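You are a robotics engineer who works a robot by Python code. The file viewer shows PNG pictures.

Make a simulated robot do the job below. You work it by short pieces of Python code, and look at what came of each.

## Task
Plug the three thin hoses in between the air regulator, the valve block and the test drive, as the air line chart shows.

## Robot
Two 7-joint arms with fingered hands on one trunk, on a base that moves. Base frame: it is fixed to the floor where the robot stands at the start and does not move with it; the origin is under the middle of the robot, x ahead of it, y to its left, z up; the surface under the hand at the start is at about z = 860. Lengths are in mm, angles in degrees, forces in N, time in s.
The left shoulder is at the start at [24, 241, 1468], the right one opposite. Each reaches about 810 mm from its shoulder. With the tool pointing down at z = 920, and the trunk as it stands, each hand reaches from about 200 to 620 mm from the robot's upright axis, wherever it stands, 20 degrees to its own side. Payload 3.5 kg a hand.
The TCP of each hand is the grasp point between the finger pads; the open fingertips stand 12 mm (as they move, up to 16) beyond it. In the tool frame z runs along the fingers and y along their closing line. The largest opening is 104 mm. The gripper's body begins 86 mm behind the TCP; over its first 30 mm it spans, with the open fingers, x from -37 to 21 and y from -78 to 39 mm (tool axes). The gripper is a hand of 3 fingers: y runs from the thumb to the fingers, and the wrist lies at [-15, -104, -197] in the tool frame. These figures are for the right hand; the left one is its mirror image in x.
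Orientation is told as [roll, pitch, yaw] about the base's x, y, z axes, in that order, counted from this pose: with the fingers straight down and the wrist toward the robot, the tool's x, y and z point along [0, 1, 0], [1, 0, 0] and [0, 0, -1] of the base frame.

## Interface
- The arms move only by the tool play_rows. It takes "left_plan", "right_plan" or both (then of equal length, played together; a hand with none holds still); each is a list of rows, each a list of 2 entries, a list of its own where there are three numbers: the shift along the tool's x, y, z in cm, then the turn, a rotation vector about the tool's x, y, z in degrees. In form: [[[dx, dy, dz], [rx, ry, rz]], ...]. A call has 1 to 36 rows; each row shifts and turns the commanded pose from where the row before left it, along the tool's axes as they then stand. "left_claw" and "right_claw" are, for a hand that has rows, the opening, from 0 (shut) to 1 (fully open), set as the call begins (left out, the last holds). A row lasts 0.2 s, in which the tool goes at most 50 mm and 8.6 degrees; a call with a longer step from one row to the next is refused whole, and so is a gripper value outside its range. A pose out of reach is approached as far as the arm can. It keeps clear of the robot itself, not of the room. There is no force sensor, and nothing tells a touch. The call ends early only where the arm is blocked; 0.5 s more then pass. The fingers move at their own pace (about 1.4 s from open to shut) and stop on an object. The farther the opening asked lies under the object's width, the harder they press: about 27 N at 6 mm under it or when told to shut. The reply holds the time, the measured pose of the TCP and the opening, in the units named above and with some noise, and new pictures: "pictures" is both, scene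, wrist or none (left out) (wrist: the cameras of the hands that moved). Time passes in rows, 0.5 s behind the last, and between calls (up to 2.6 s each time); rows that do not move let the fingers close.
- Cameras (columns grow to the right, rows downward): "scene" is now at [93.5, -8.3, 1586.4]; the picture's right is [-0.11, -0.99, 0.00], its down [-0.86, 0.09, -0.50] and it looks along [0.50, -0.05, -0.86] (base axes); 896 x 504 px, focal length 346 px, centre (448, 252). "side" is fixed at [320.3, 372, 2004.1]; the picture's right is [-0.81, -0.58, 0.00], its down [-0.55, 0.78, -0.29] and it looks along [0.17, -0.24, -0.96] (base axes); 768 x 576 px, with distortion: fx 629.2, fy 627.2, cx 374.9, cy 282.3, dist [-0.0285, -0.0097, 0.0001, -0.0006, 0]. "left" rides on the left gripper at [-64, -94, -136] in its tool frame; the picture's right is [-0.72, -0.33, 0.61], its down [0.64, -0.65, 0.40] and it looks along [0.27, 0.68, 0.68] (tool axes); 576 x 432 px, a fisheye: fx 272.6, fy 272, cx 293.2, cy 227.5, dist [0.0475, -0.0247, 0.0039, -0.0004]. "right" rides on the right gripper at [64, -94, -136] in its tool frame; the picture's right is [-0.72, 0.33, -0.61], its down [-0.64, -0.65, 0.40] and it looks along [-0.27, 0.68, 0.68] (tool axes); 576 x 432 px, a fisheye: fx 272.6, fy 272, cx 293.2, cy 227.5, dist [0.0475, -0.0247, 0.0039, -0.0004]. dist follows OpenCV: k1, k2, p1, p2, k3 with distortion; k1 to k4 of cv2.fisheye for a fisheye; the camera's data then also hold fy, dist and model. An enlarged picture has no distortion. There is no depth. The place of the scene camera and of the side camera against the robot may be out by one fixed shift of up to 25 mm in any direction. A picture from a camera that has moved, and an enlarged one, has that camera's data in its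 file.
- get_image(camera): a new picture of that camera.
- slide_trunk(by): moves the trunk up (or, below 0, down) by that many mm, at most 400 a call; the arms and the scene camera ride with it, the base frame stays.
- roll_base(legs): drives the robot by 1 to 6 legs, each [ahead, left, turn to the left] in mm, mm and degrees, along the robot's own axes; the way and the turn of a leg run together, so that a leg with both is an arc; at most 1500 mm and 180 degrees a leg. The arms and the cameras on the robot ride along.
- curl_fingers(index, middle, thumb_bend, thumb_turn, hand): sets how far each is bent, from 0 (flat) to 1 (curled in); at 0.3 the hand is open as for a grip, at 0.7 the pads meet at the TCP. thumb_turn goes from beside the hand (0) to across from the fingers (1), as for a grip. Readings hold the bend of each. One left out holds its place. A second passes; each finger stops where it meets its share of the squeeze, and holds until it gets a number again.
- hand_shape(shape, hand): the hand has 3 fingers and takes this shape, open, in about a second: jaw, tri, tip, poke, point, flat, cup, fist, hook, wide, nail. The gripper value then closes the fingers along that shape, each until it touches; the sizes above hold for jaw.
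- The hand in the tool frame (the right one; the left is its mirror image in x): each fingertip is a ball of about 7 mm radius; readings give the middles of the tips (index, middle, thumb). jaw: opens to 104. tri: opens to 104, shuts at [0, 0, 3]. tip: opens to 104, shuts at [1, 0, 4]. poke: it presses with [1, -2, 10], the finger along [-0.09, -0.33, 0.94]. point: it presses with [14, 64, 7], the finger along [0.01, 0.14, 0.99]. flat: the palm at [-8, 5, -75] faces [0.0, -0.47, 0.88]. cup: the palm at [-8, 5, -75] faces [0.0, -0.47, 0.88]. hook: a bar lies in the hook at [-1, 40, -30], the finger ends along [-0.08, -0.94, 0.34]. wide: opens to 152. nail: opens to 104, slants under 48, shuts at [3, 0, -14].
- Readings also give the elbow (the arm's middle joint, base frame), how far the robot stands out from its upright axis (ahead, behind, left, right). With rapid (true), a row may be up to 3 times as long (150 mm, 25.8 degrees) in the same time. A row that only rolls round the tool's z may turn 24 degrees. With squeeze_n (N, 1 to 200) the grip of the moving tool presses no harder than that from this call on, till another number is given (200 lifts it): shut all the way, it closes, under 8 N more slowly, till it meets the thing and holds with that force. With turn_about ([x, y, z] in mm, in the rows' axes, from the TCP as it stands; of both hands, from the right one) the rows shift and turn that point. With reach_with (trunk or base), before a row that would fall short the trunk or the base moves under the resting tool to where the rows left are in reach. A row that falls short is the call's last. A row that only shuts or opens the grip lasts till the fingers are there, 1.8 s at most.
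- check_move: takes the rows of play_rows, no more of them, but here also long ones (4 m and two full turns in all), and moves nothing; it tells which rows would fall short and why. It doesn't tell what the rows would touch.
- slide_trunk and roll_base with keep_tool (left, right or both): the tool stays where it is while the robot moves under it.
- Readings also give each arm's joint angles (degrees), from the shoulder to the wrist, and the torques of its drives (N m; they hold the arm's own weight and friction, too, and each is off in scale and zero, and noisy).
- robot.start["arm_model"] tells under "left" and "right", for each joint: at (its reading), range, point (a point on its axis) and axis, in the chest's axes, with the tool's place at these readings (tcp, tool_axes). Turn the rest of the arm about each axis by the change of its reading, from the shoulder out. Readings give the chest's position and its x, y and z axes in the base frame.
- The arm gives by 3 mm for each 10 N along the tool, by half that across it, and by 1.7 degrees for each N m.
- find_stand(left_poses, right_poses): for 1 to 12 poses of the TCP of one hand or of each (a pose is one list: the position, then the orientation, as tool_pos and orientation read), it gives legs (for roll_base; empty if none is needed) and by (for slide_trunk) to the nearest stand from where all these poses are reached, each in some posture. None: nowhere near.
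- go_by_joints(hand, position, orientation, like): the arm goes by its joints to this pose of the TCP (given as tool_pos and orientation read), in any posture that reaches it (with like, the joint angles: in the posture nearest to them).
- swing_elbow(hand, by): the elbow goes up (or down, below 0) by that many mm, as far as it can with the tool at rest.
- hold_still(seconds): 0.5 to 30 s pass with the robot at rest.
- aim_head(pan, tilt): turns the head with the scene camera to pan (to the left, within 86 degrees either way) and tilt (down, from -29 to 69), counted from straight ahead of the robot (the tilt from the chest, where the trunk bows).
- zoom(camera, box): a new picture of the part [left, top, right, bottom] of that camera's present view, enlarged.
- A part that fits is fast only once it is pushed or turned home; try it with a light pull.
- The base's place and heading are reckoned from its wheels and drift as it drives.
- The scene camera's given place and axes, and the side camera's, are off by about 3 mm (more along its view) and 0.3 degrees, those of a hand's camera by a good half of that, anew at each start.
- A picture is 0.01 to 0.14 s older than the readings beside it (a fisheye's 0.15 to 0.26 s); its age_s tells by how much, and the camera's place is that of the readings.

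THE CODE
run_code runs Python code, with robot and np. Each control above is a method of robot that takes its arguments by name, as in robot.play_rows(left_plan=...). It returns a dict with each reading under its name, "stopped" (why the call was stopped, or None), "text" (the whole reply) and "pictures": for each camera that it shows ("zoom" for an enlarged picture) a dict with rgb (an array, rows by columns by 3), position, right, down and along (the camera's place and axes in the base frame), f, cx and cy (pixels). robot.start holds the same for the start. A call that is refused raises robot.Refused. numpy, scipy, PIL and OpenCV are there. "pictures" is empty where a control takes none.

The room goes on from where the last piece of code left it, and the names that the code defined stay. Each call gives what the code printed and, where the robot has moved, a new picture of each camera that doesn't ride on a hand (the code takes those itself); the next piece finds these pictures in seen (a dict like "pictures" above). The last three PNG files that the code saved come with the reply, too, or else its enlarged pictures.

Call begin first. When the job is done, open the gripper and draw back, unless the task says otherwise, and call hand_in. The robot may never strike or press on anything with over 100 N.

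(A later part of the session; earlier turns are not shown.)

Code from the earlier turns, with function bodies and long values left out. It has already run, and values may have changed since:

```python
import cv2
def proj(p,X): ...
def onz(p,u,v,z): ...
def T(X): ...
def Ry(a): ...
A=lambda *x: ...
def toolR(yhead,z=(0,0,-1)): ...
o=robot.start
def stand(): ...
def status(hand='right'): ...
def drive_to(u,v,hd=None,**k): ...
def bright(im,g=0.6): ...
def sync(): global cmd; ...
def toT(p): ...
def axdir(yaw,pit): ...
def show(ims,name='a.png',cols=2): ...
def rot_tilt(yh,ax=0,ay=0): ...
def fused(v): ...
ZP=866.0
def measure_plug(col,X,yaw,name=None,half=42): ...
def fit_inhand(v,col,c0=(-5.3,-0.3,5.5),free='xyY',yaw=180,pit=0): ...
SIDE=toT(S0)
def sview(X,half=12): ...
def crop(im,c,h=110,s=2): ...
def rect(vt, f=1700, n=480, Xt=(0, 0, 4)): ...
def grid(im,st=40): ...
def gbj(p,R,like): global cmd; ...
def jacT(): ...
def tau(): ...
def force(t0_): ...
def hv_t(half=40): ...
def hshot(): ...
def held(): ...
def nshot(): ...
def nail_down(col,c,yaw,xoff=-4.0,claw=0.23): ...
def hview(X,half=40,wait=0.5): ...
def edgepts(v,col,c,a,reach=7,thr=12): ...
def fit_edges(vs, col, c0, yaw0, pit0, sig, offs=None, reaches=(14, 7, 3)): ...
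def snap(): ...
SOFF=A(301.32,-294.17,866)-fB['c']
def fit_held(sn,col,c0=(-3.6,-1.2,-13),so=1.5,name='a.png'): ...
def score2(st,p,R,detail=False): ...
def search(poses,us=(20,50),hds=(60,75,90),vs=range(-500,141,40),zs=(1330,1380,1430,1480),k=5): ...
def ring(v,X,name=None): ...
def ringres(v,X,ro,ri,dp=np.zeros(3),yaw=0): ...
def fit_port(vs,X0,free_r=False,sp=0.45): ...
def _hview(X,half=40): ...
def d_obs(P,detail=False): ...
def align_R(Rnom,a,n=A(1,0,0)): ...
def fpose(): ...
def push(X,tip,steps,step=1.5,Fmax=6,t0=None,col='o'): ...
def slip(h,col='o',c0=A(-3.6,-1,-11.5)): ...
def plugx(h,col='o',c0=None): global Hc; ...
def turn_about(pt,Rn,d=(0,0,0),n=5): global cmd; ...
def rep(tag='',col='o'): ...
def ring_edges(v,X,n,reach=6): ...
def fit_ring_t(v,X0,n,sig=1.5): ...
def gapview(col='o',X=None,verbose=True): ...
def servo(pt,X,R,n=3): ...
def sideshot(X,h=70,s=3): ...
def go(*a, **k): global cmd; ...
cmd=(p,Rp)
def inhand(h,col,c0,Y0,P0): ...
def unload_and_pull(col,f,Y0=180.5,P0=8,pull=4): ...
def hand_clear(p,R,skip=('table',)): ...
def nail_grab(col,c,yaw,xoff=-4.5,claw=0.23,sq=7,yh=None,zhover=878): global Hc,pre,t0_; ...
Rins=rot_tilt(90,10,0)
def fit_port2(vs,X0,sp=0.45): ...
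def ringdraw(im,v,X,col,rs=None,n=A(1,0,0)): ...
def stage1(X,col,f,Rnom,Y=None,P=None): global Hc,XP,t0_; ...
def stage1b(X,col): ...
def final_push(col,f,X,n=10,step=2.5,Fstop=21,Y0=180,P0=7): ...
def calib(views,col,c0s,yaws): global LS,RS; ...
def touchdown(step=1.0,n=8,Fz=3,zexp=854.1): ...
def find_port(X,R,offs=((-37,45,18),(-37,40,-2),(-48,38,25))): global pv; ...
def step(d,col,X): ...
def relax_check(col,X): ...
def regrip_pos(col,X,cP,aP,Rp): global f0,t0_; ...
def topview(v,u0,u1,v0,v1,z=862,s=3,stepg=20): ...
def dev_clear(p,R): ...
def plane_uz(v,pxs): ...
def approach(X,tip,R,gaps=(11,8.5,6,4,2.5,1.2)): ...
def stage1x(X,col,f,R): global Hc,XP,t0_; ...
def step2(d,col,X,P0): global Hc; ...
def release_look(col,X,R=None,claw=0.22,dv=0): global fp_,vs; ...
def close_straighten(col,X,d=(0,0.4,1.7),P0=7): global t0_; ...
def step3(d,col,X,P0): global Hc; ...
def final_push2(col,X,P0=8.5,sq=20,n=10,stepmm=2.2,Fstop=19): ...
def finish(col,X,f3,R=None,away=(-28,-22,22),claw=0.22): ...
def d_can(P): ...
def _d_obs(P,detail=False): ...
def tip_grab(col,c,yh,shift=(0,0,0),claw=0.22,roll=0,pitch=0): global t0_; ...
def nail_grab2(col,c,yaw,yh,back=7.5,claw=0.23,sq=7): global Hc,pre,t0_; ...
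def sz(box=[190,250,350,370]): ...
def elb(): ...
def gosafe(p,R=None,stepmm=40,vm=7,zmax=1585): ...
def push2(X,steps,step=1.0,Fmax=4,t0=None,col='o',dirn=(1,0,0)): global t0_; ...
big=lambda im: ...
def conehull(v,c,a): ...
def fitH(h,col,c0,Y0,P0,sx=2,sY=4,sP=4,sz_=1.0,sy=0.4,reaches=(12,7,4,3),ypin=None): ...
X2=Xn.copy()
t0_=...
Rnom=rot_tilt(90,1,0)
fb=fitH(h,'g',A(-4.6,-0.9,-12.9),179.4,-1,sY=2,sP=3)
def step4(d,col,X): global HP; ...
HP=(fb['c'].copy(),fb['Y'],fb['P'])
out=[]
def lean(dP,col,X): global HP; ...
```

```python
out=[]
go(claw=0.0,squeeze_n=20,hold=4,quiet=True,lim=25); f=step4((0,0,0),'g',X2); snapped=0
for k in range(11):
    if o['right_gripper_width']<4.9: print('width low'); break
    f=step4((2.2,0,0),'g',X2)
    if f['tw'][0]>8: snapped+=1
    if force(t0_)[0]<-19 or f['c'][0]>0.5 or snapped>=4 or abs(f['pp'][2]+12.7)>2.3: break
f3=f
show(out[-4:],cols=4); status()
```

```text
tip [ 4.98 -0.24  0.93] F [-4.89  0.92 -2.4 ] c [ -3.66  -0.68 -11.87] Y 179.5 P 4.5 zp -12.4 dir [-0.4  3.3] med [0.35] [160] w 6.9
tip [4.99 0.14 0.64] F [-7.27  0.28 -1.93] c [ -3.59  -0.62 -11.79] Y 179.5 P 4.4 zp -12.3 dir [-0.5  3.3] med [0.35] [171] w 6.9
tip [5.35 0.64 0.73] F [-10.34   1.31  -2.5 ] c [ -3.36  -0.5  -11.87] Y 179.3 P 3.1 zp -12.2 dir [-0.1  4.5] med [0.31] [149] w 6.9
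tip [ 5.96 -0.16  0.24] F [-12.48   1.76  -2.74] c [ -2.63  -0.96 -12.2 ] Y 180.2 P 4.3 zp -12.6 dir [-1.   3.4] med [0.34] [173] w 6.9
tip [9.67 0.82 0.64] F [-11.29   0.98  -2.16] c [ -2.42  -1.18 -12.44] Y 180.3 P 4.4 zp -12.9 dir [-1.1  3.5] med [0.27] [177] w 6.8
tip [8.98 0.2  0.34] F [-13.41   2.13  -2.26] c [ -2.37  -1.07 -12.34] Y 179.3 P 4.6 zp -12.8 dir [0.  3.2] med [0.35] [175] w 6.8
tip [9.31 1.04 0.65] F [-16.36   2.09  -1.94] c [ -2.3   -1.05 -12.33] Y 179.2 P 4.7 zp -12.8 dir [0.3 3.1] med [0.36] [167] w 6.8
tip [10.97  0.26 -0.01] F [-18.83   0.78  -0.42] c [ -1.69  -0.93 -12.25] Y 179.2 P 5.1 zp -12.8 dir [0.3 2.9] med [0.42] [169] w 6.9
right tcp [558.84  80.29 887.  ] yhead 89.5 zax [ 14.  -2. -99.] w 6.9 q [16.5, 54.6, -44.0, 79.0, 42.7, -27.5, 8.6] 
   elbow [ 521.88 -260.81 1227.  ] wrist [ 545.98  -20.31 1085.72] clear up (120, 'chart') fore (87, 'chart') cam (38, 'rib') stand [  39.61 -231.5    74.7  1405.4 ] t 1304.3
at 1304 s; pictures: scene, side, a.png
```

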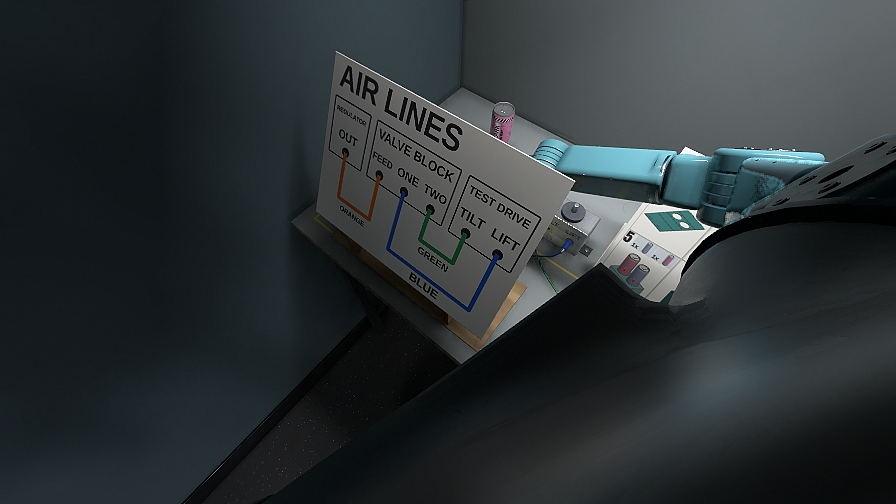

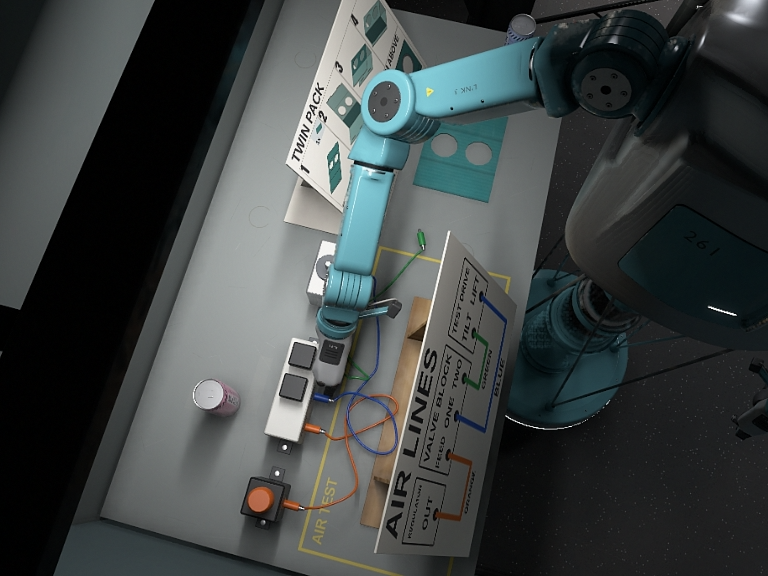

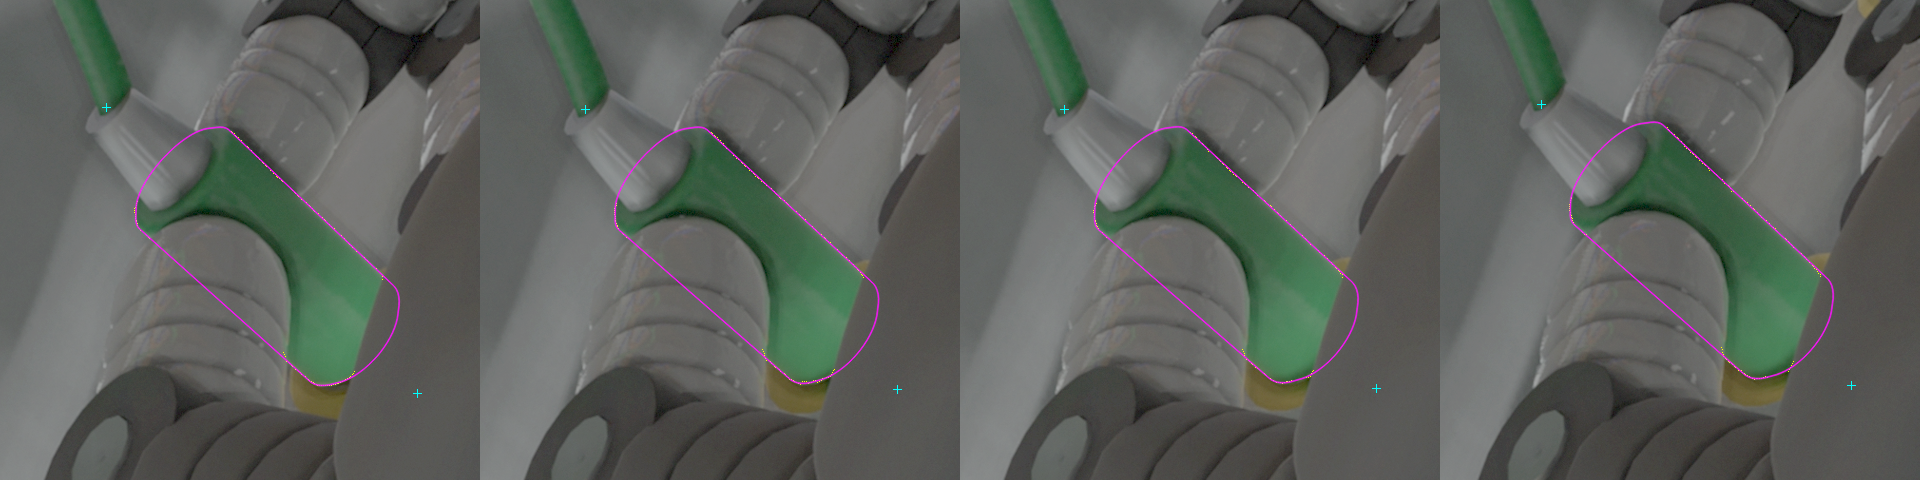

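```python
im=finish('g',X2,f3,rot_tilt(90,1,0),claw=0.19)
s=sz((285,335,385,435))
show([im,cv2.resize(np.asarray(s['rgb'] if isinstance(s,dict) else s).astype(np.uint8),(576,576))]); status()
```

```text
pull [ 4.46  0.58 -0.01] front [-1.98 -0.64  0.2 ]
[ 1.69 -2.17  2.37]
c [557.84  79.03 899.75] Y 1.7 P 1.6 tip [580.12  79.68 900.38] sd [0.82 0.41 0.43 0.5  0.73] n [224] med [0.25]
front [0.48 0.53 0.3 ]
right tcp [540.93  55.82 921.7 ] yhead 89.5 zax [  -0.   -2. -100.] w 23.1 q [12.8, 63.6, -43.0, 89.3, 55.8, -27.2, 8.0] 
   elbow [ 545.28 -286.75 1260.38] wrist [ 555.05  -44.46 1120.44] clear up (135, 'twinB') fore (95, 'twinF') cam (48, 'rib') stand [  39.71 -231.54   74.7  1405.2 ] t 1314.4
at 1314 s; pictures: scene, side, a.png
```

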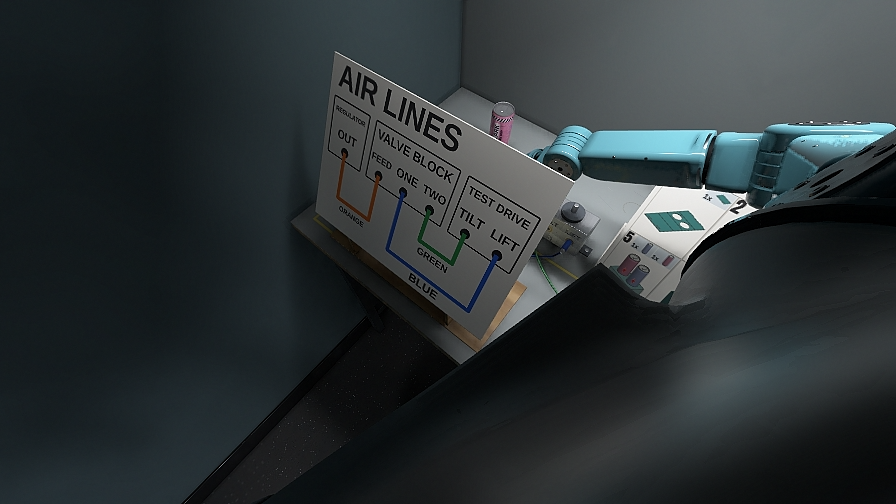

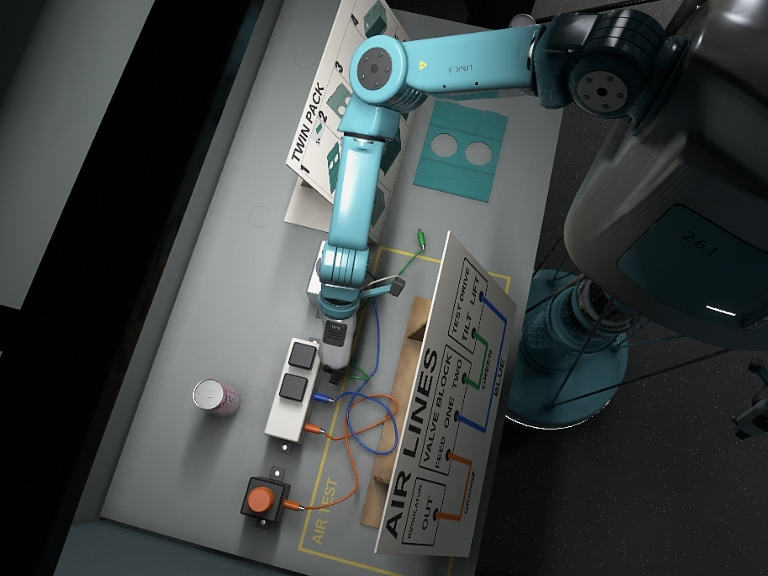

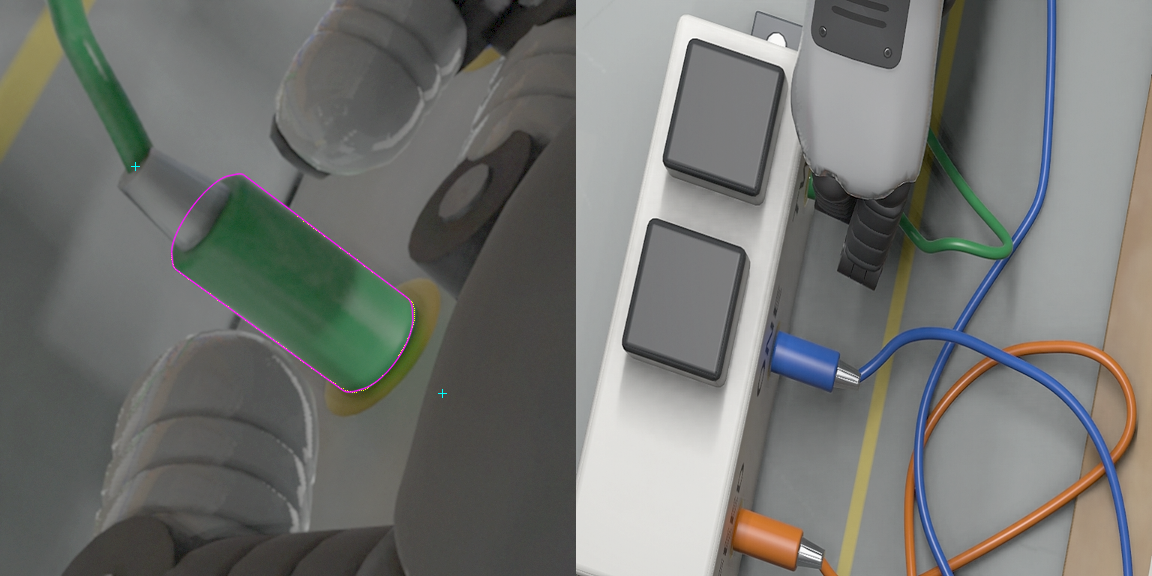

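```python
go((538,50,975),vm=12,quiet=True)
s=sz((370,205,460,295))
show([np.asarray(s['rgb'] if isinstance(s,dict) else s)]); status()
```

```text
right tcp [537.05  48.64 976.  ] yhead 89.5 zax [  -0.   -2. -100.] w 23.1 q [10.6, 71.9, -39.3, 100.5, 55.1, -31.1, 15.4] 
   elbow [ 561.21 -302.54 1298.86] wrist [ 551.82  -51.71 1174.85] clear up (154, 'twinB') fore (89, 'chart') cam (55, 'rib') stand [  39.71 -231.54   74.7  1405.2 ] t 1316.0
at 1316 s; pictures: scene, side, a.png
```

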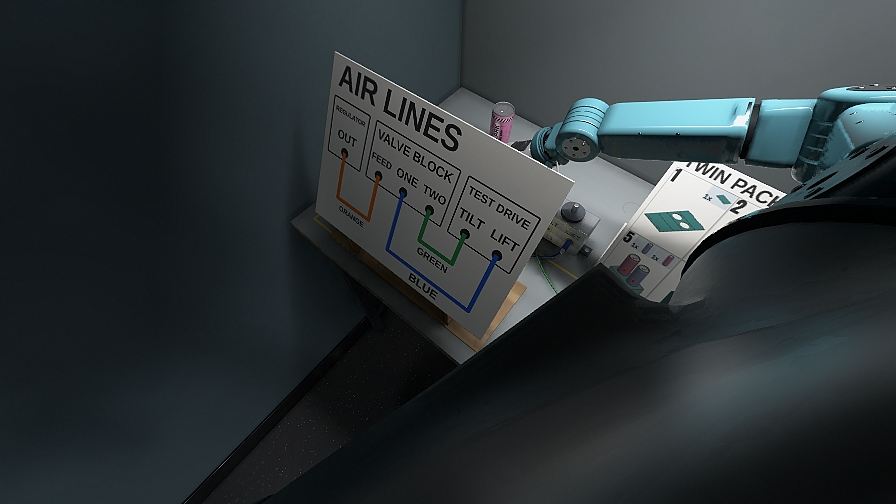

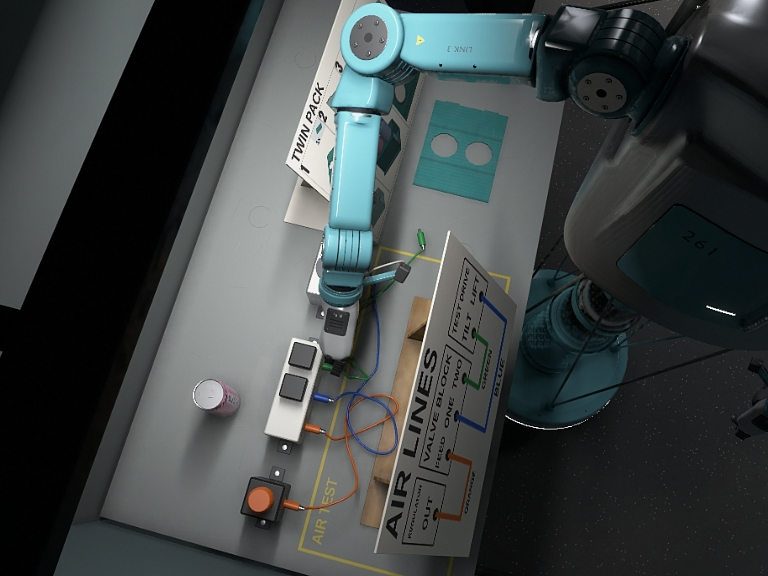

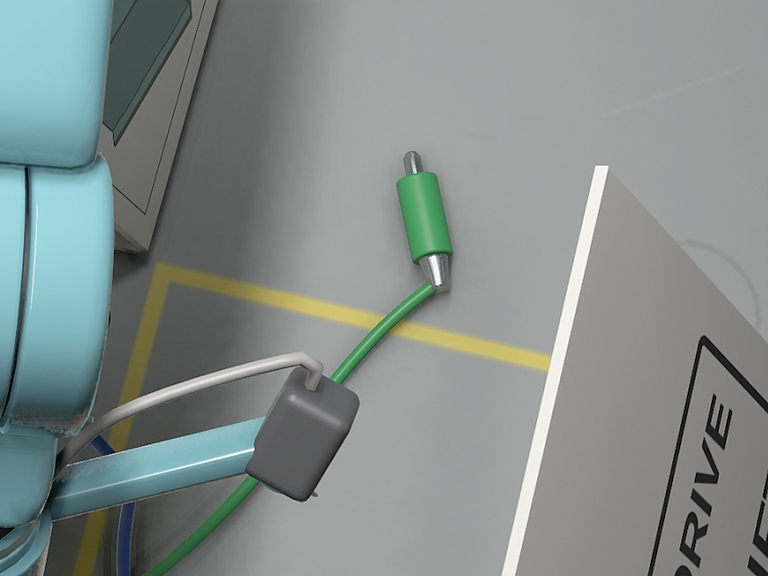

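```python
sv=toT(robot.zoom(camera='side',box=[370,205,460,295])['pictures']['zoom']); print(sv['rgb'].shape,SOFF)
a_=onz(sv,417,177,ZP); b_=onz(sv,432,255,ZP); print(a_,b_,np.linalg.norm(a_-b_))
cg=(a_+b_)/2; th=np.degrees(np.arctan2((a_-b_)[1],(a_-b_)[0])); print(cg,th,'with SOFF',cg+SOFF if np.shape(SOFF)==(3,) else SOFF)
pa=onz(sv,150,250,862); print('twin corner',pa)
gp=cg+A(0,0,0); 
poses=[((gp[0],gp[1],853),toolR(th+90)),((gp[0],gp[1],930),toolR(th+90))]
for p,R in poses: print(hand_clear(p,R),dev_clear(p,R))
search(poses,us=(40,),hds=(75,),vs=range(-500,-200,30),zs=(1380,1410,1440),k=6)
```

```text
(576, 768, 3) [-1.72  2.98  0.  ]
[ 457.53 -224.42  866.  ] [ 447.48 -200.93  866.  ] 25.546105489017194
[ 452.5  -212.67  866.  ] -66.84518903891667 with SOFF [ 450.79 -209.69  866.  ]
twin corner [ 530.81 -183.12  862.  ]
(33.6, 'twinF', (-9, 50, -35)) (75.8, 'drive', (np.int64(5), np.int64(50), np.int64(-35)))
(61.9, 'chart', (np.float64(65.4145387940944), np.float64(-97.22119814614142), np.float64(-138.90028698523088))) (79.3, 'drive', (np.int64(5), np.int64(50), np.int64(-35)))
105 (40, -500, 75, 1440)
      (array([  42.,   39., -100.,   79.,   15.,  -68.,  131.]), array([ 481., -424., 1250.]), 108, 41)
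      (array([  58.,   46., -112.,   98.,   23.,  -76.,  135.]), array([ 518., -411., 1311.]), 105, 35)
105 (40, -470, 75, 1440)
      (array([ 39.,  42., -98.,  84.,  11., -70., 133.]), array([ 492., -416., 1249.]), 108, 39)
      (array([  56.,   50., -111.,  103.,   19.,  -78.,  137.]), array([ 527., -402., 1309.]), 105, 35)
105 (40, -440, 75, 1440)
      (array([ 35.,  46., -96.,  89.,   7., -71., 134.]), array([ 500., -409., 1248.]), 108, 38)
      (array([-11.,  29., -20., 108., -14., -80.,  82.]), array([ 403., -541., 1170.]), 105, 35)
103 (40, -470, 75, 1410)
      (array([ 42.,  46., -99.,  92.,  13., -74., 132.]), array([ 507., -419., 1236.]), 108, 40)
      (array([  60.,   52., -113.,  109.,   21.,  -81.,  136.]), array([ 537., -404., 1298.]), 105, 34)
102 (40, -500, 75, 1410)
      (array([  46.,   42., -100.,   87.,   16.,  -72.,  131.]), array([ 497., -427., 1237.]), 108, 41)
      (array([  55.,   50., -102.,  104.,   22.,  -81.,  129.]), array([ 528., -433., 1281.]), 105, 34)
98 (40, -500, 75, 1380)
      (array([  49.,   46., -101.,   94.,   18.,  -76.,  130.]), array([ 511., -429., 1224.]), 108, 39)
      (array([  68.,   51., -114.,  109.,   28.,  -81.,  134.]), array([ 537., -415., 1289.]), 105, 33)
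at 1316 s; pictures: 2233_zoom.png
```

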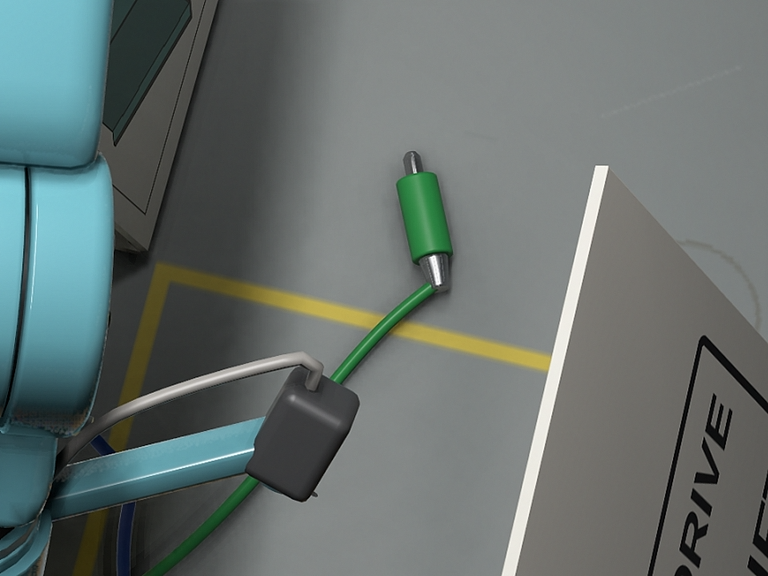

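```python
path=[((538,50,975),90),((536,0,965),90),((528,-50,960),90),((510,-100,955),88),((490,-150,950),80),((470,-190,940),60),((455,-208,930),40),((450,-208,900),23),((450,-208,853),23)]
for st in ((40,-290,75,1410),(40,-340,75,1410),(40,-390,75,1410)):
    print(st)
    for p,y in path:
        R=toolR(y); sc=score2(st,p,R); print('  ',p,y,hand_clear(A(*p),R)[:2],dev_clear(A(*p),R)[:2],round(sc[0]),sc[1])
print('TILT')
for st in ((40,-290,75,1410),(40,-340,75,1410)):
    for p,R in (((530,-57,888),Rins),((556,-57,888),rot_tilt(90,10,-8)),((532,-12,924),Rins),((530,-57,888),rot_tilt(90,5,0))):
        sc=score2(st,p,R); print(st,p,hand_clear(A(*p),R)[:2],dev_clear(A(*p),R)[:2],round(sc[0]),sc[1])
```

```text
(40, -290, 75, 1410)
   (538, 50, 975) 90 (57.6, 'rib') (45.7, 'btn') 84 (array([ 23.,  61., -45.,  88.,  59., -36.,   6.]), array([ 544., -317., 1267.]), 84, 56)
   (536, 0, 965) 90 (75.7, 'chart') (43.6, 'valve') 85 (array([  4.,  62., -27.,  95.,  56., -35.,   5.]), array([ 539., -366., 1261.]), 85, 49)
   (528, -50, 960) 90 (81.4, 'chart') (43.9, 'disc') 80 (array([-16.,  61.,  -9., 103.,  54., -36.,   2.]), array([ 525., -415., 1257.]), 80, 41)
   (510, -100, 955) 88 (81.7, 'twinF') (53.5, 'disc') 93 (array([-33.,  49.,   8., 111.,  49., -41.,  -4.]), array([ 480., -470., 1232.]), 93, 33)
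   (490, -150, 950) 80 (90.6, 'twinF') (62.2, 'disc') 75 (array([-40.,  28.,  21., 119.,  41., -49., -10.]), array([ 386., -513., 1192.]), 120, 25)
   (470, -190, 940) 60 (80.9, 'twinF') (62.7, 'drive') 55 (array([ 16.,  85., -89., 126., -24., -53., 120.]), array([ 569., -395., 1356.]), 132, 18)
   (455, -208, 930) 40 (73.0, 'twinF') (74.2, 'drive') 48 (array([  38.,   76., -116.,  128.,  -16.,  -74.,  136.]), array([ 567., -360., 1326.]), 125, 16)
   (450, -208, 900) 23 (58.2, 'twinF') (75.2, 'drive') 65 (array([  34.,   67., -111.,  122.,   -5.,  -84.,  149.]), array([ 554., -333., 1286.]), 100, 22)
   (450, -208, 853) 23 (35.7, 'twinF') (75.2, 'drive') 98 (array([  3.,  61., -77., 111., -12., -77., 137.]), array([ 525., -383., 1242.]), 103, 33)
(40, -340, 75, 1410)
   (538, 50, 975) 90 (57.6, 'rib') (45.7, 'btn') 84 (array([ 39.,  55., -58.,  77.,  64., -35.,   4.]), array([ 538., -316., 1270.]), 84, 67)
   (536, 0, 965) 90 (75.7, 'chart') (43.6, 'valve') 85 (array([ 23.,  60., -45.,  86.,  59., -35.,   6.]), array([ 542., -365., 1263.]), 85, 58)
   (528, -50, 960) 90 (81.4, 'chart') (43.9, 'disc') 80 (array([  4.,  62., -29.,  96.,  54., -35.,   7.]), array([ 538., -415., 1258.]), 80, 48)
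   (510, -100, 955) 88 (81.7, 'twinF') (53.5, 'disc') 93 (array([-18.,  55.,  -6., 106.,  46., -40.,   5.]), array([ 506., -473., 1233.]), 93, 38)
   (490, -150, 950) 80 (90.6, 'twinF') (62.2, 'disc') 86 (array([-33.,  61.,  -5., 115.,  25., -35.,  36.]), array([ 517., -505., 1270.]), 120, 29)
   (470, -190, 940) 60 (80.9, 'twinF') (62.7, 'drive') 62 (array([ 34.,  80., -99., 123., -13., -53., 113.]), array([ 570., -419., 1341.]), 132, 21)
   (455, -208, 930) 40 (73.0, 'twinF') (74.2, 'drive') 56 (array([  51.,   71., -122.,  125.,   -7.,  -74.,  134.]), array([ 567., -373., 1321.]), 125, 19)
   (450, -208, 900) 23 (58.2, 'twinF') (75.2, 'drive') 75 (array([  38.,   63., -107.,  119.,    2.,  -83.,  143.]), array([ 549., -360., 1279.]), 100, 25)
   (450, -208, 853) 23 (35.7, 'twinF') (75.2, 'drive') 103 (array([ 10.,  58., -77., 108.,  -6., -77., 132.]), array([ 520., -407., 1229.]), 103, 36)
(40, -390, 75, 1410)
   (538, 50, 975) 90 (57.6, 'rib') (45.7, 'btn') 83 (array([ 50.,  47., -67.,  63.,  71., -34.,  -2.]), array([ 520., -313., 1273.]), 83, 61)
   (536, 0, 965) 90 (75.7, 'chart') (43.6, 'valve') 85 (array([ 32.,  52., -48.,  75.,  61., -38.,  -0.]), array([ 526., -370., 1248.]), 85, 69)
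   (528, -50, 960) 90 (81.4, 'chart') (43.9, 'disc') 80 (array([ 23.,  59., -46.,  87.,  56., -34.,   8.]), array([ 540., -415., 1260.]), 80, 57)
   (510, -100, 955) 88 (81.7, 'twinF') (53.5, 'disc') 93 (array([ -1.,  57., -22.,  99.,  46., -40.,  10.]), array([ 521., -472., 1235.]), 93, 45)
   (490, -150, 950) 80 (90.6, 'twinF') (62.2, 'disc') 102 (array([-18.,  54., -11., 110.,  30., -42.,  27.]), array([ 504., -522., 1230.]), 120, 34)
   (470, -190, 940) 60 (80.9, 'twinF') (62.7, 'drive') 75 (array([  52.,   74., -111.,  119.,   -5.,  -53.,  111.]), array([ 571., -429., 1334.]), 132, 25)
   (455, -208, 930) 40 (73.0, 'twinF') (74.2, 'drive') 69 (array([  46.,   68., -107.,  121.,    0.,  -73.,  126.]), array([ 561., -411., 1306.]), 125, 23)
   (450, -208, 900) 23 (58.2, 'twinF') (75.2, 'drive') 91 (array([  43.,   59., -106.,  114.,    8.,  -82.,  139.]), array([ 543., -381., 1273.]), 100, 30)
   (450, -208, 853) 23 (35.7, 'twinF') (75.2, 'drive') 103 (array([ 28.,  54., -91., 103.,   2., -77., 134.]), array([ 521., -401., 1233.]), 103, 38)
TILT
(40, -290, 75, 1410) (530, -57, 888) (64.5, 'twinF') (15.6, 'drive') 62 (array([ 23.,  67., -66.,  88.,  55., -25.,  17.]), array([ 553., -337., 1283.]), 62, 56)
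(40, -290, 75, 1410) (556, -57, 888) (65.8, 'twinF') (-1.2, 'drive') 64 (array([ 23.,  67., -66.,  88.,  41., -28.,  25.]), array([ 553., -337., 1284.]), 64, 56)
(40, -290, 75, 1410) (532, -12, 924) (67.1, 'rib') (15.8, 'valve') 92 (array([ 21.,  63., -51.,  87.,  59., -38.,   8.]), array([ 545., -327., 1268.]), 92, 57)
(40, -290, 75, 1410) (530, -57, 888) (53.9, 'twinF') (13.5, 'drive') 52 (array([  6.,  64., -44.,  89.,  53., -24.,  10.]), array([ 540., -367., 1263.]), 52, 55)
(40, -340, 75, 1410) (530, -57, 888) (64.5, 'twinF') (15.6, 'drive') 62 (array([ 31.,  60., -68.,  79.,  61., -29.,  10.]), array([ 542., -351., 1266.]), 62, 65)
(40, -340, 75, 1410) (556, -57, 888) (65.8, 'twinF') (-1.2, 'drive') 64 (array([ 40.,  61., -82.,  80.,  47., -27.,  24.]), array([ 549., -338., 1282.]), 64, 64)
(40, -340, 75, 1410) (532, -12, 924) (67.1, 'rib') (15.8, 'valve') 92 (array([ 30.,  55., -54.,  77.,  61., -41.,   3.]), array([ 531., -335., 1252.]), 92, 67)
(40, -340, 75, 1410) (530, -57, 888) (53.9, 'twinF') (13.5, 'drive') 52 (array([ 25.,  61., -63.,  81.,  57., -24.,  12.]), array([ 542., -367., 1262.]), 52, 63)
at 1316 s; pictures: none, as the robot has not moved
```

View /tmp/ref_side.png

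```text
The path /tmp/ref_side.png does not exist. Please provide a valid path.
```

```python
import os,glob
print(os.getcwd(),glob.glob('ref*')); print(T(A(0,0,0)),T(A(100,0,0)))
print({k:o[k] for k in o if 'stand' in k or 'base' in k})
from PIL import Image
show([np.array(Image.open('ref_side.png').convert('RGB')),bright(seen['side']['rgb'],0.6)])
```

```text
/workdir/runs/start0 ['ref_side.png']
[0. 0. 0.] [ 93.17 -36.33   0.  ]
{'stands out': [460.0, 240.0, 390.0, 590.0]}
at 1316 s; pictures: a.png
```

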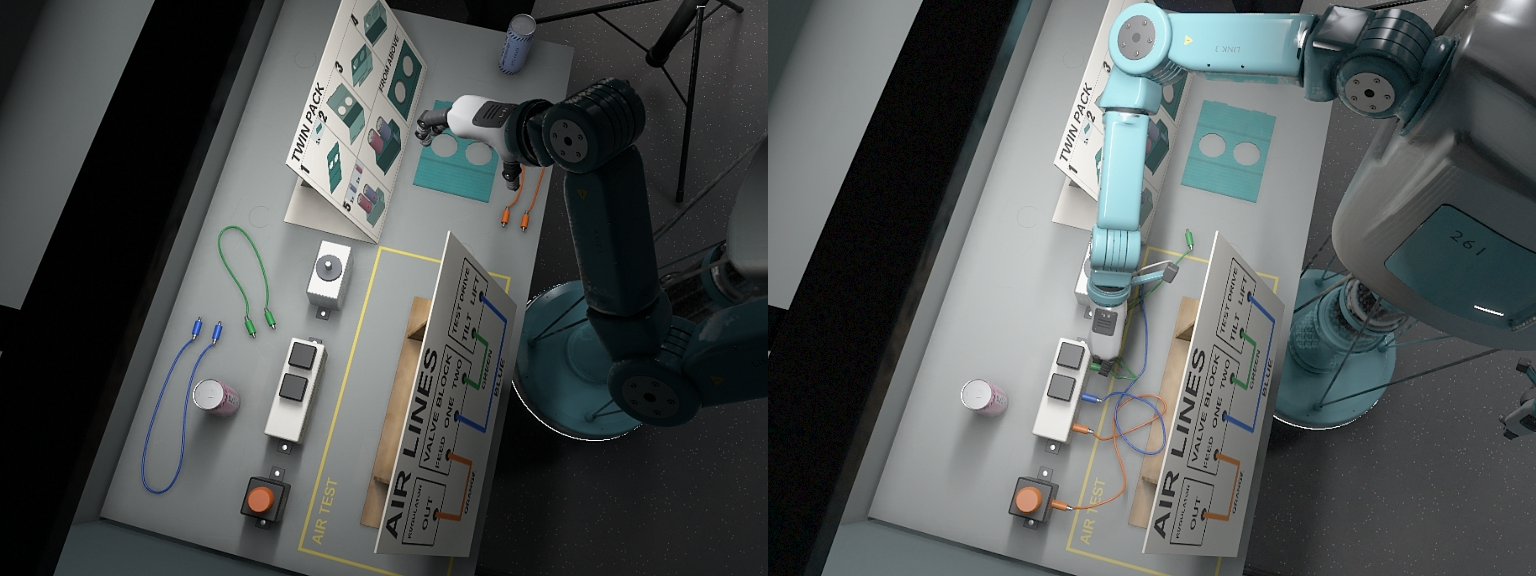

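```python
for px in ((680,198),(655,58),(520,25),(742,10)):
    print(px,onz(SIDE,px[0],px[1],0),onz(SIDE,px[0],px[1],200))
s=stand(); print(s, proj(SIDE,A(s[0],s[1],0)),proj(SIDE,A(s[0],s[1],200)), proj(SIDE,A(0,0,0)))
print(o['text'][-1500:])
im=sz((500,0,768,300))
show([bright(im,0.7)])
```

```text
(680, 198) [-378.42 -921.53    0.  ] [-297.39 -806.59  200.  ]
(655, 58) [ -228.06 -1481.74     0.  ] [ -162.03 -1310.89   200.  ]
(520, 25) [  295.28 -1499.38     0.  ] [  309.08 -1326.77   200.  ]
(742, 10) [ -541.13 -1798.3      0.  ] [ -443.86 -1595.86   200.  ]
[  39.71 -231.54   74.7  1405.2 ] [528.62 358.58] [544.66 346.65] [527.96 432.89]
clock: 1316.0
left_tool_pos: [-211.6, -170.5, 777.6]
left_orientation: [12.9, 41.7, 97.6]
left_gripper_width: 103.8
left_shape: jaw
left_bend: [0.3, 0.3, 0.3, 0.97]
left_fingertips: [[-5.1, 58.0, 2.7], [11.1, 59.0, 2.8], [0.3, -59.0, 2.0]]
left_joint angles: [-33.5, 17.8, -5.9, 97.7, 2.4, -67.2, 7.2]
left_joint torques: [-1.03, 2.42, 1.25, 2.84, -0.09, -0.05, -0.02]
left_elbow: [-198.9, -344.8, 1153.6]
right_tool_pos: [482.7, 240.4, 976.0]
right_orientation: [0.0, 1.4, 110.8]
right_gripper_width: 23.1
right_shape: nail
right_bend: [0.72, 0.93, 0.5, 1.0]
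right_fingertips: [[3.7, 19.4, -14.0], [-9.0, -3.9, -47.2], [2.1, -19.0, -15.2]]
right_joint angles: [10.6, 71.9, -39.3, 100.5, 55.1, -31.1, 15.4]
right_joint torques: [7.03, 10.48, 5.6, 1.79, 0.08, 0.48, 0.0]
right_elbow: [631.8, -79.5, 1300.2]
right joints allow a turn about the tool's z of: [110.0, 0.0]
trunk travel left (down, up): [-499.0, 255.0]
robot x, y, heading: [121.1, -201.3, 96.0]
stands out: [460.0, 240.0, 390.0, 590.0]
chest position: [119.8, -189.8, 1405.2]
chest axes: [[-0.1002, 0.9947, -0.0228], [-0.995, -0.1002, 0.0], [-0.0023, 0.0227, 0.9997]]
head pan, tilt: [-35.1, 60.0]
at 1316 s; pictures: a.png
```

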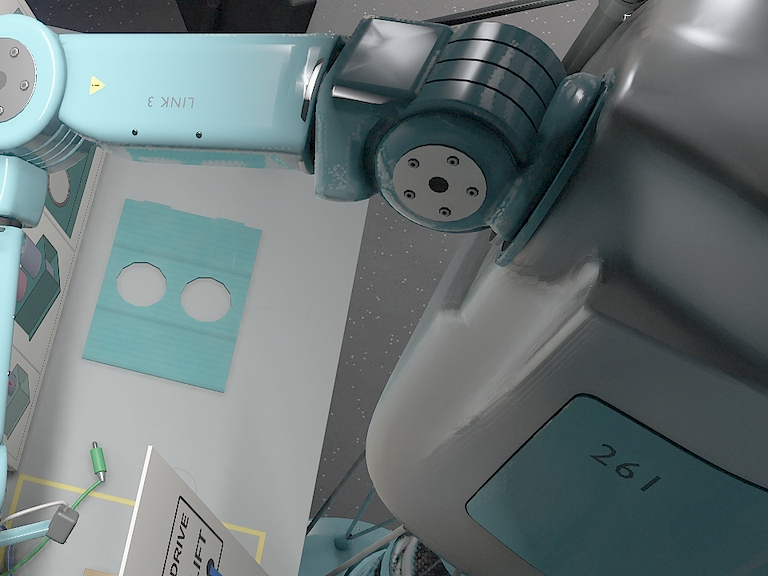

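```python
go((536,0,968),toolR(90),vm=12,quiet=True)
drive_to(40,-360,keep_tool='right'); print(o.get('stopped')); sync(); status()
for p,y in [((528,-50,962),90),((510,-100,957),88),((490,-150,950),80)]:
    go(p,toolR(y),vm=12,wm=4,quiet=True); status()
```

```text
None
right tcp [532.55   3.49 967.6 ] yhead 89.8 zax [  -0.   -0. -100.] w 23.1 q [24.8, 57.4, -42.1, 86.4, 57.2, -38.7, 5.3] 
   elbow [ 538.11 -366.89 1249.09] wrist [ 548.27 -100.1  1164.85] clear up (133, 'twinB') fore (90, 'chart') cam (74, 'chart') stand [  39.79 -349.42   74.6  1404.8 ] t 1320.7
right tcp [529.43 -49.93 961.4 ] yhead 89.8 zax [  -0.   -0. -100.] w 23.1 q [14.1, 65.5, -39.9, 95.9, 53.6, -32.8, 13.0] 
   elbow [ 550.51 -411.19 1271.26] wrist [ 543.68 -154.59 1159.51] clear up (139, 'twinB') fore (90, 'twinF') cam (83, 'chart') stand [  39.85 -349.55   74.6  1405.1 ] t 1322.4
right tcp [510.24 -99.97 957.1 ] yhead 88.0 zax [  -0.    0. -100.] w 23.1 q [-0.6, 71.6, -34.2, 106.0, 39.5, -28.5, 29.8] 
   elbow [ 555.5  -446.58 1293.46] wrist [ 522.53 -205.8  1154.49] clear up (153, 'twinB') fore (103, 'twinF') cam (96, 'chart') stand [  39.85 -349.55   74.6  1405.1 ] t 1323.9
right tcp [ 492.25 -151.35  950.3 ] yhead 80.1 zax [   0.    0. -100.] w 23.1 q [-23.9, 71.7, -18.9, 116.0, 16.2, -32.5, 54.9] 
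   elbow [ 547.41 -485.29 1299.45] wrist [ 487.36 -257.79 1147.76] clear up (163, 'twinB') fore (131, 'twinF') cam (118, 'chart') stand [  39.85 -349.55   74.6  1405.1 ] t 1325.5
at 1326 s; pictures: scene, side
```

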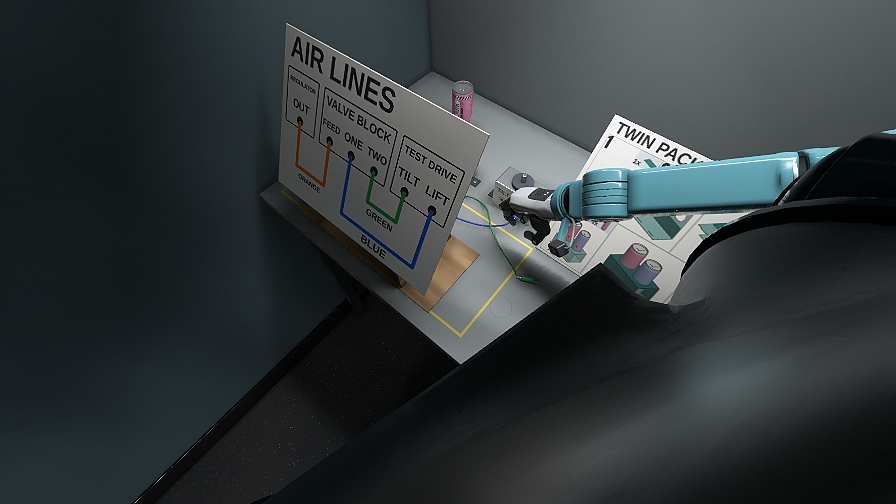

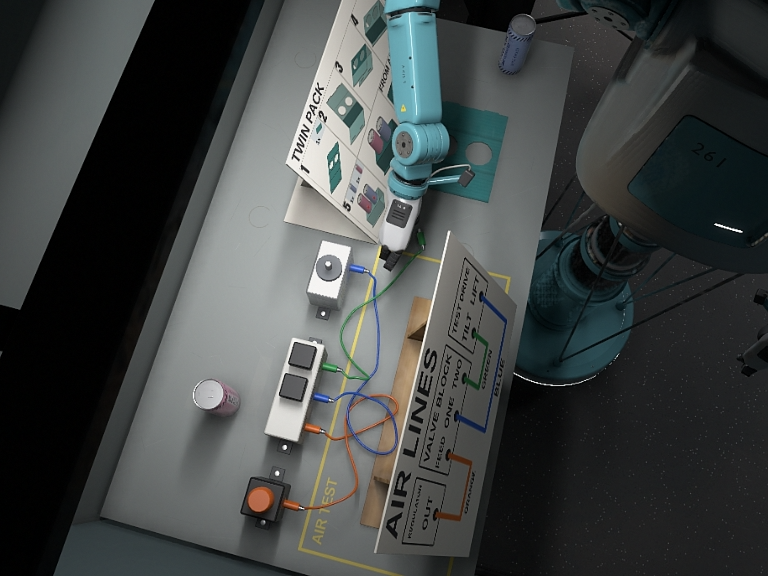

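```python
for p,y in [((470,-185,935),62),((455,-205,915),42),((462,-203,895),25)]:
    go(p,toolR(y),vm=10,wm=4,quiet=True); status()
cg=A(450.8,-209.7,ZP)
v=hview(cg,70); show([bright(v['rgb'],0.7),topview(v,400,520,-270,-150)])
```

```text
right tcp [ 471.02 -185.15  935.9 ] yhead 61.9 zax [   0.   -1. -100.] w 23.1 q [-33.5, 59.2, -12.1, 122.5, 0.6, -48.9, 69.2] 
   elbow [ 508.03 -524.73 1257.12] wrist [ 434.33 -284.79 1133.14] clear up (161, 'twinB') fore (141, 'chart') cam (112, 'chart') stand [  39.85 -349.55   74.6  1404.6 ] t 1327.0
right tcp [ 456.01 -205.48  915.4 ] yhead 42.0 zax [  -0.   -0. -100.] w 23.1 q [-33.3, 43.4, -12.0, 123.0, -10.3, -63.2, 77.0] 
   elbow [ 447.38 -545.12 1204.54] wrist [ 388.23 -287.21 1113.08] clear up (178, 'can2') fore (136, 'chart') cam (93, 'chart') stand [  39.85 -349.55   74.6  1404.6 ] t 1328.5
right tcp [ 463.22 -203.78  895.3 ] yhead 25.0 zax [  -0.   -1. -100.] w 23.1 q [-27.7, 33.2, -12.2, 117.4, -15.3, -72.7, 83.4] 
   elbow [ 407.18 -529.77 1167.57] wrist [ 374.66 -261.91 1092.93] clear up (144, 'can2') fore (111, 'chart') cam (62, 'prop') stand [  39.85 -349.55   74.6  1405.2 ] t 1330.0
at 1331 s; pictures: scene, side, a.png
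```

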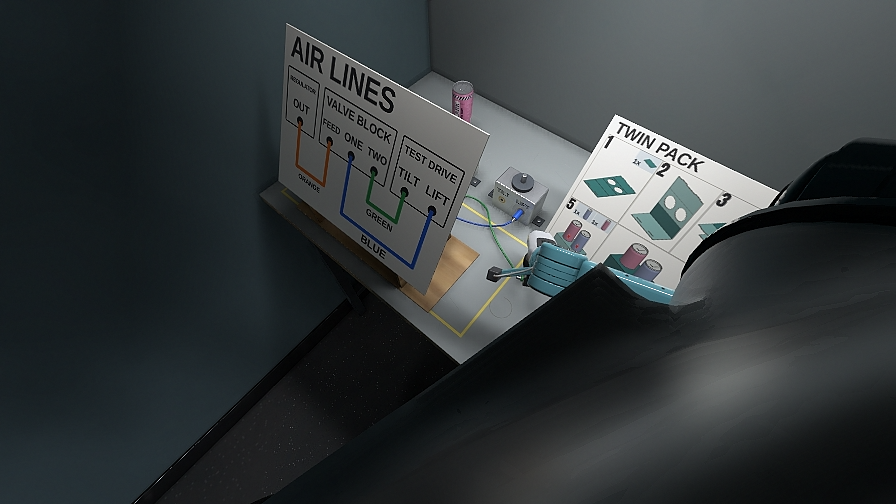

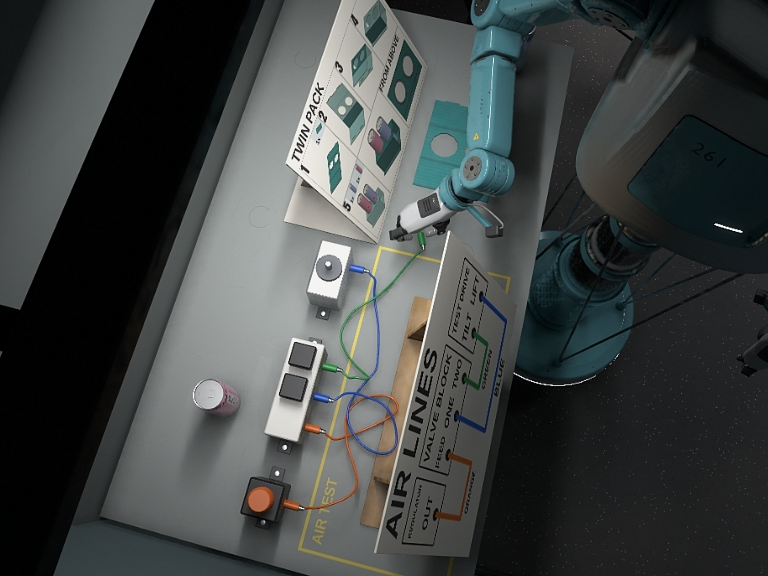

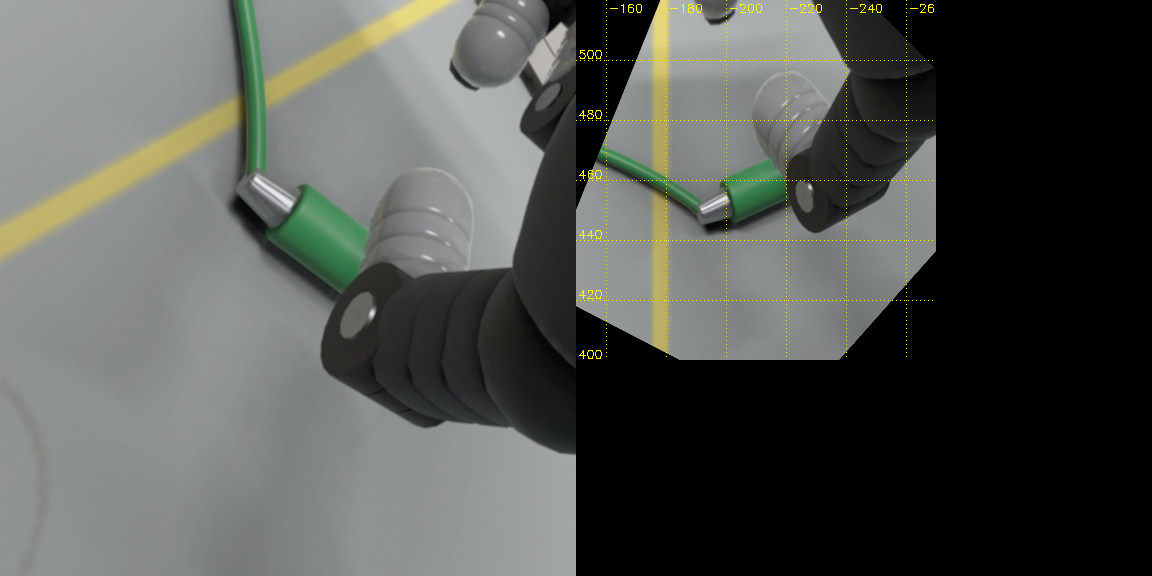

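```python
go((458,-232,892),toolR(24),vm=8,quiet=True)
d=measure_plug('g',A(455,-211,ZP),-67)
fe=fit_edges([d['v']],'g',d['c'],d['Y'],0,[3,3,0.05,5,0.05])
show([d['im'],fe['ims'][0]]); status()
```

```text
plug [ 454.97 -211.06  866.  ] -65.7 med 0.31
c [ 454.97 -211.02  865.99] Y -65.7 P 0.0 tip [ 464.15 -231.34  865.99] sd [0.04 0.04 0.05 0.14 0.05] n [311] med [0.07]
right tcp [ 458.35 -232.8   892.8 ] yhead 24.0 zax [  -0.   -0. -100.] w 23.1 q [-33.7, 33.9, -10.9, 119.5, -17.5, -70.8, 86.7] 
   elbow [ 404.68 -552.66 1180.77] wrist [ 370.19 -289.95 1090.36] clear up (147, 'can2') fore (138, 'chart') cam (88, 'chart') stand [  39.85 -349.55   74.6  1404.9 ] t 1332.4
at 1332 s; pictures: scene, side, a.png
```

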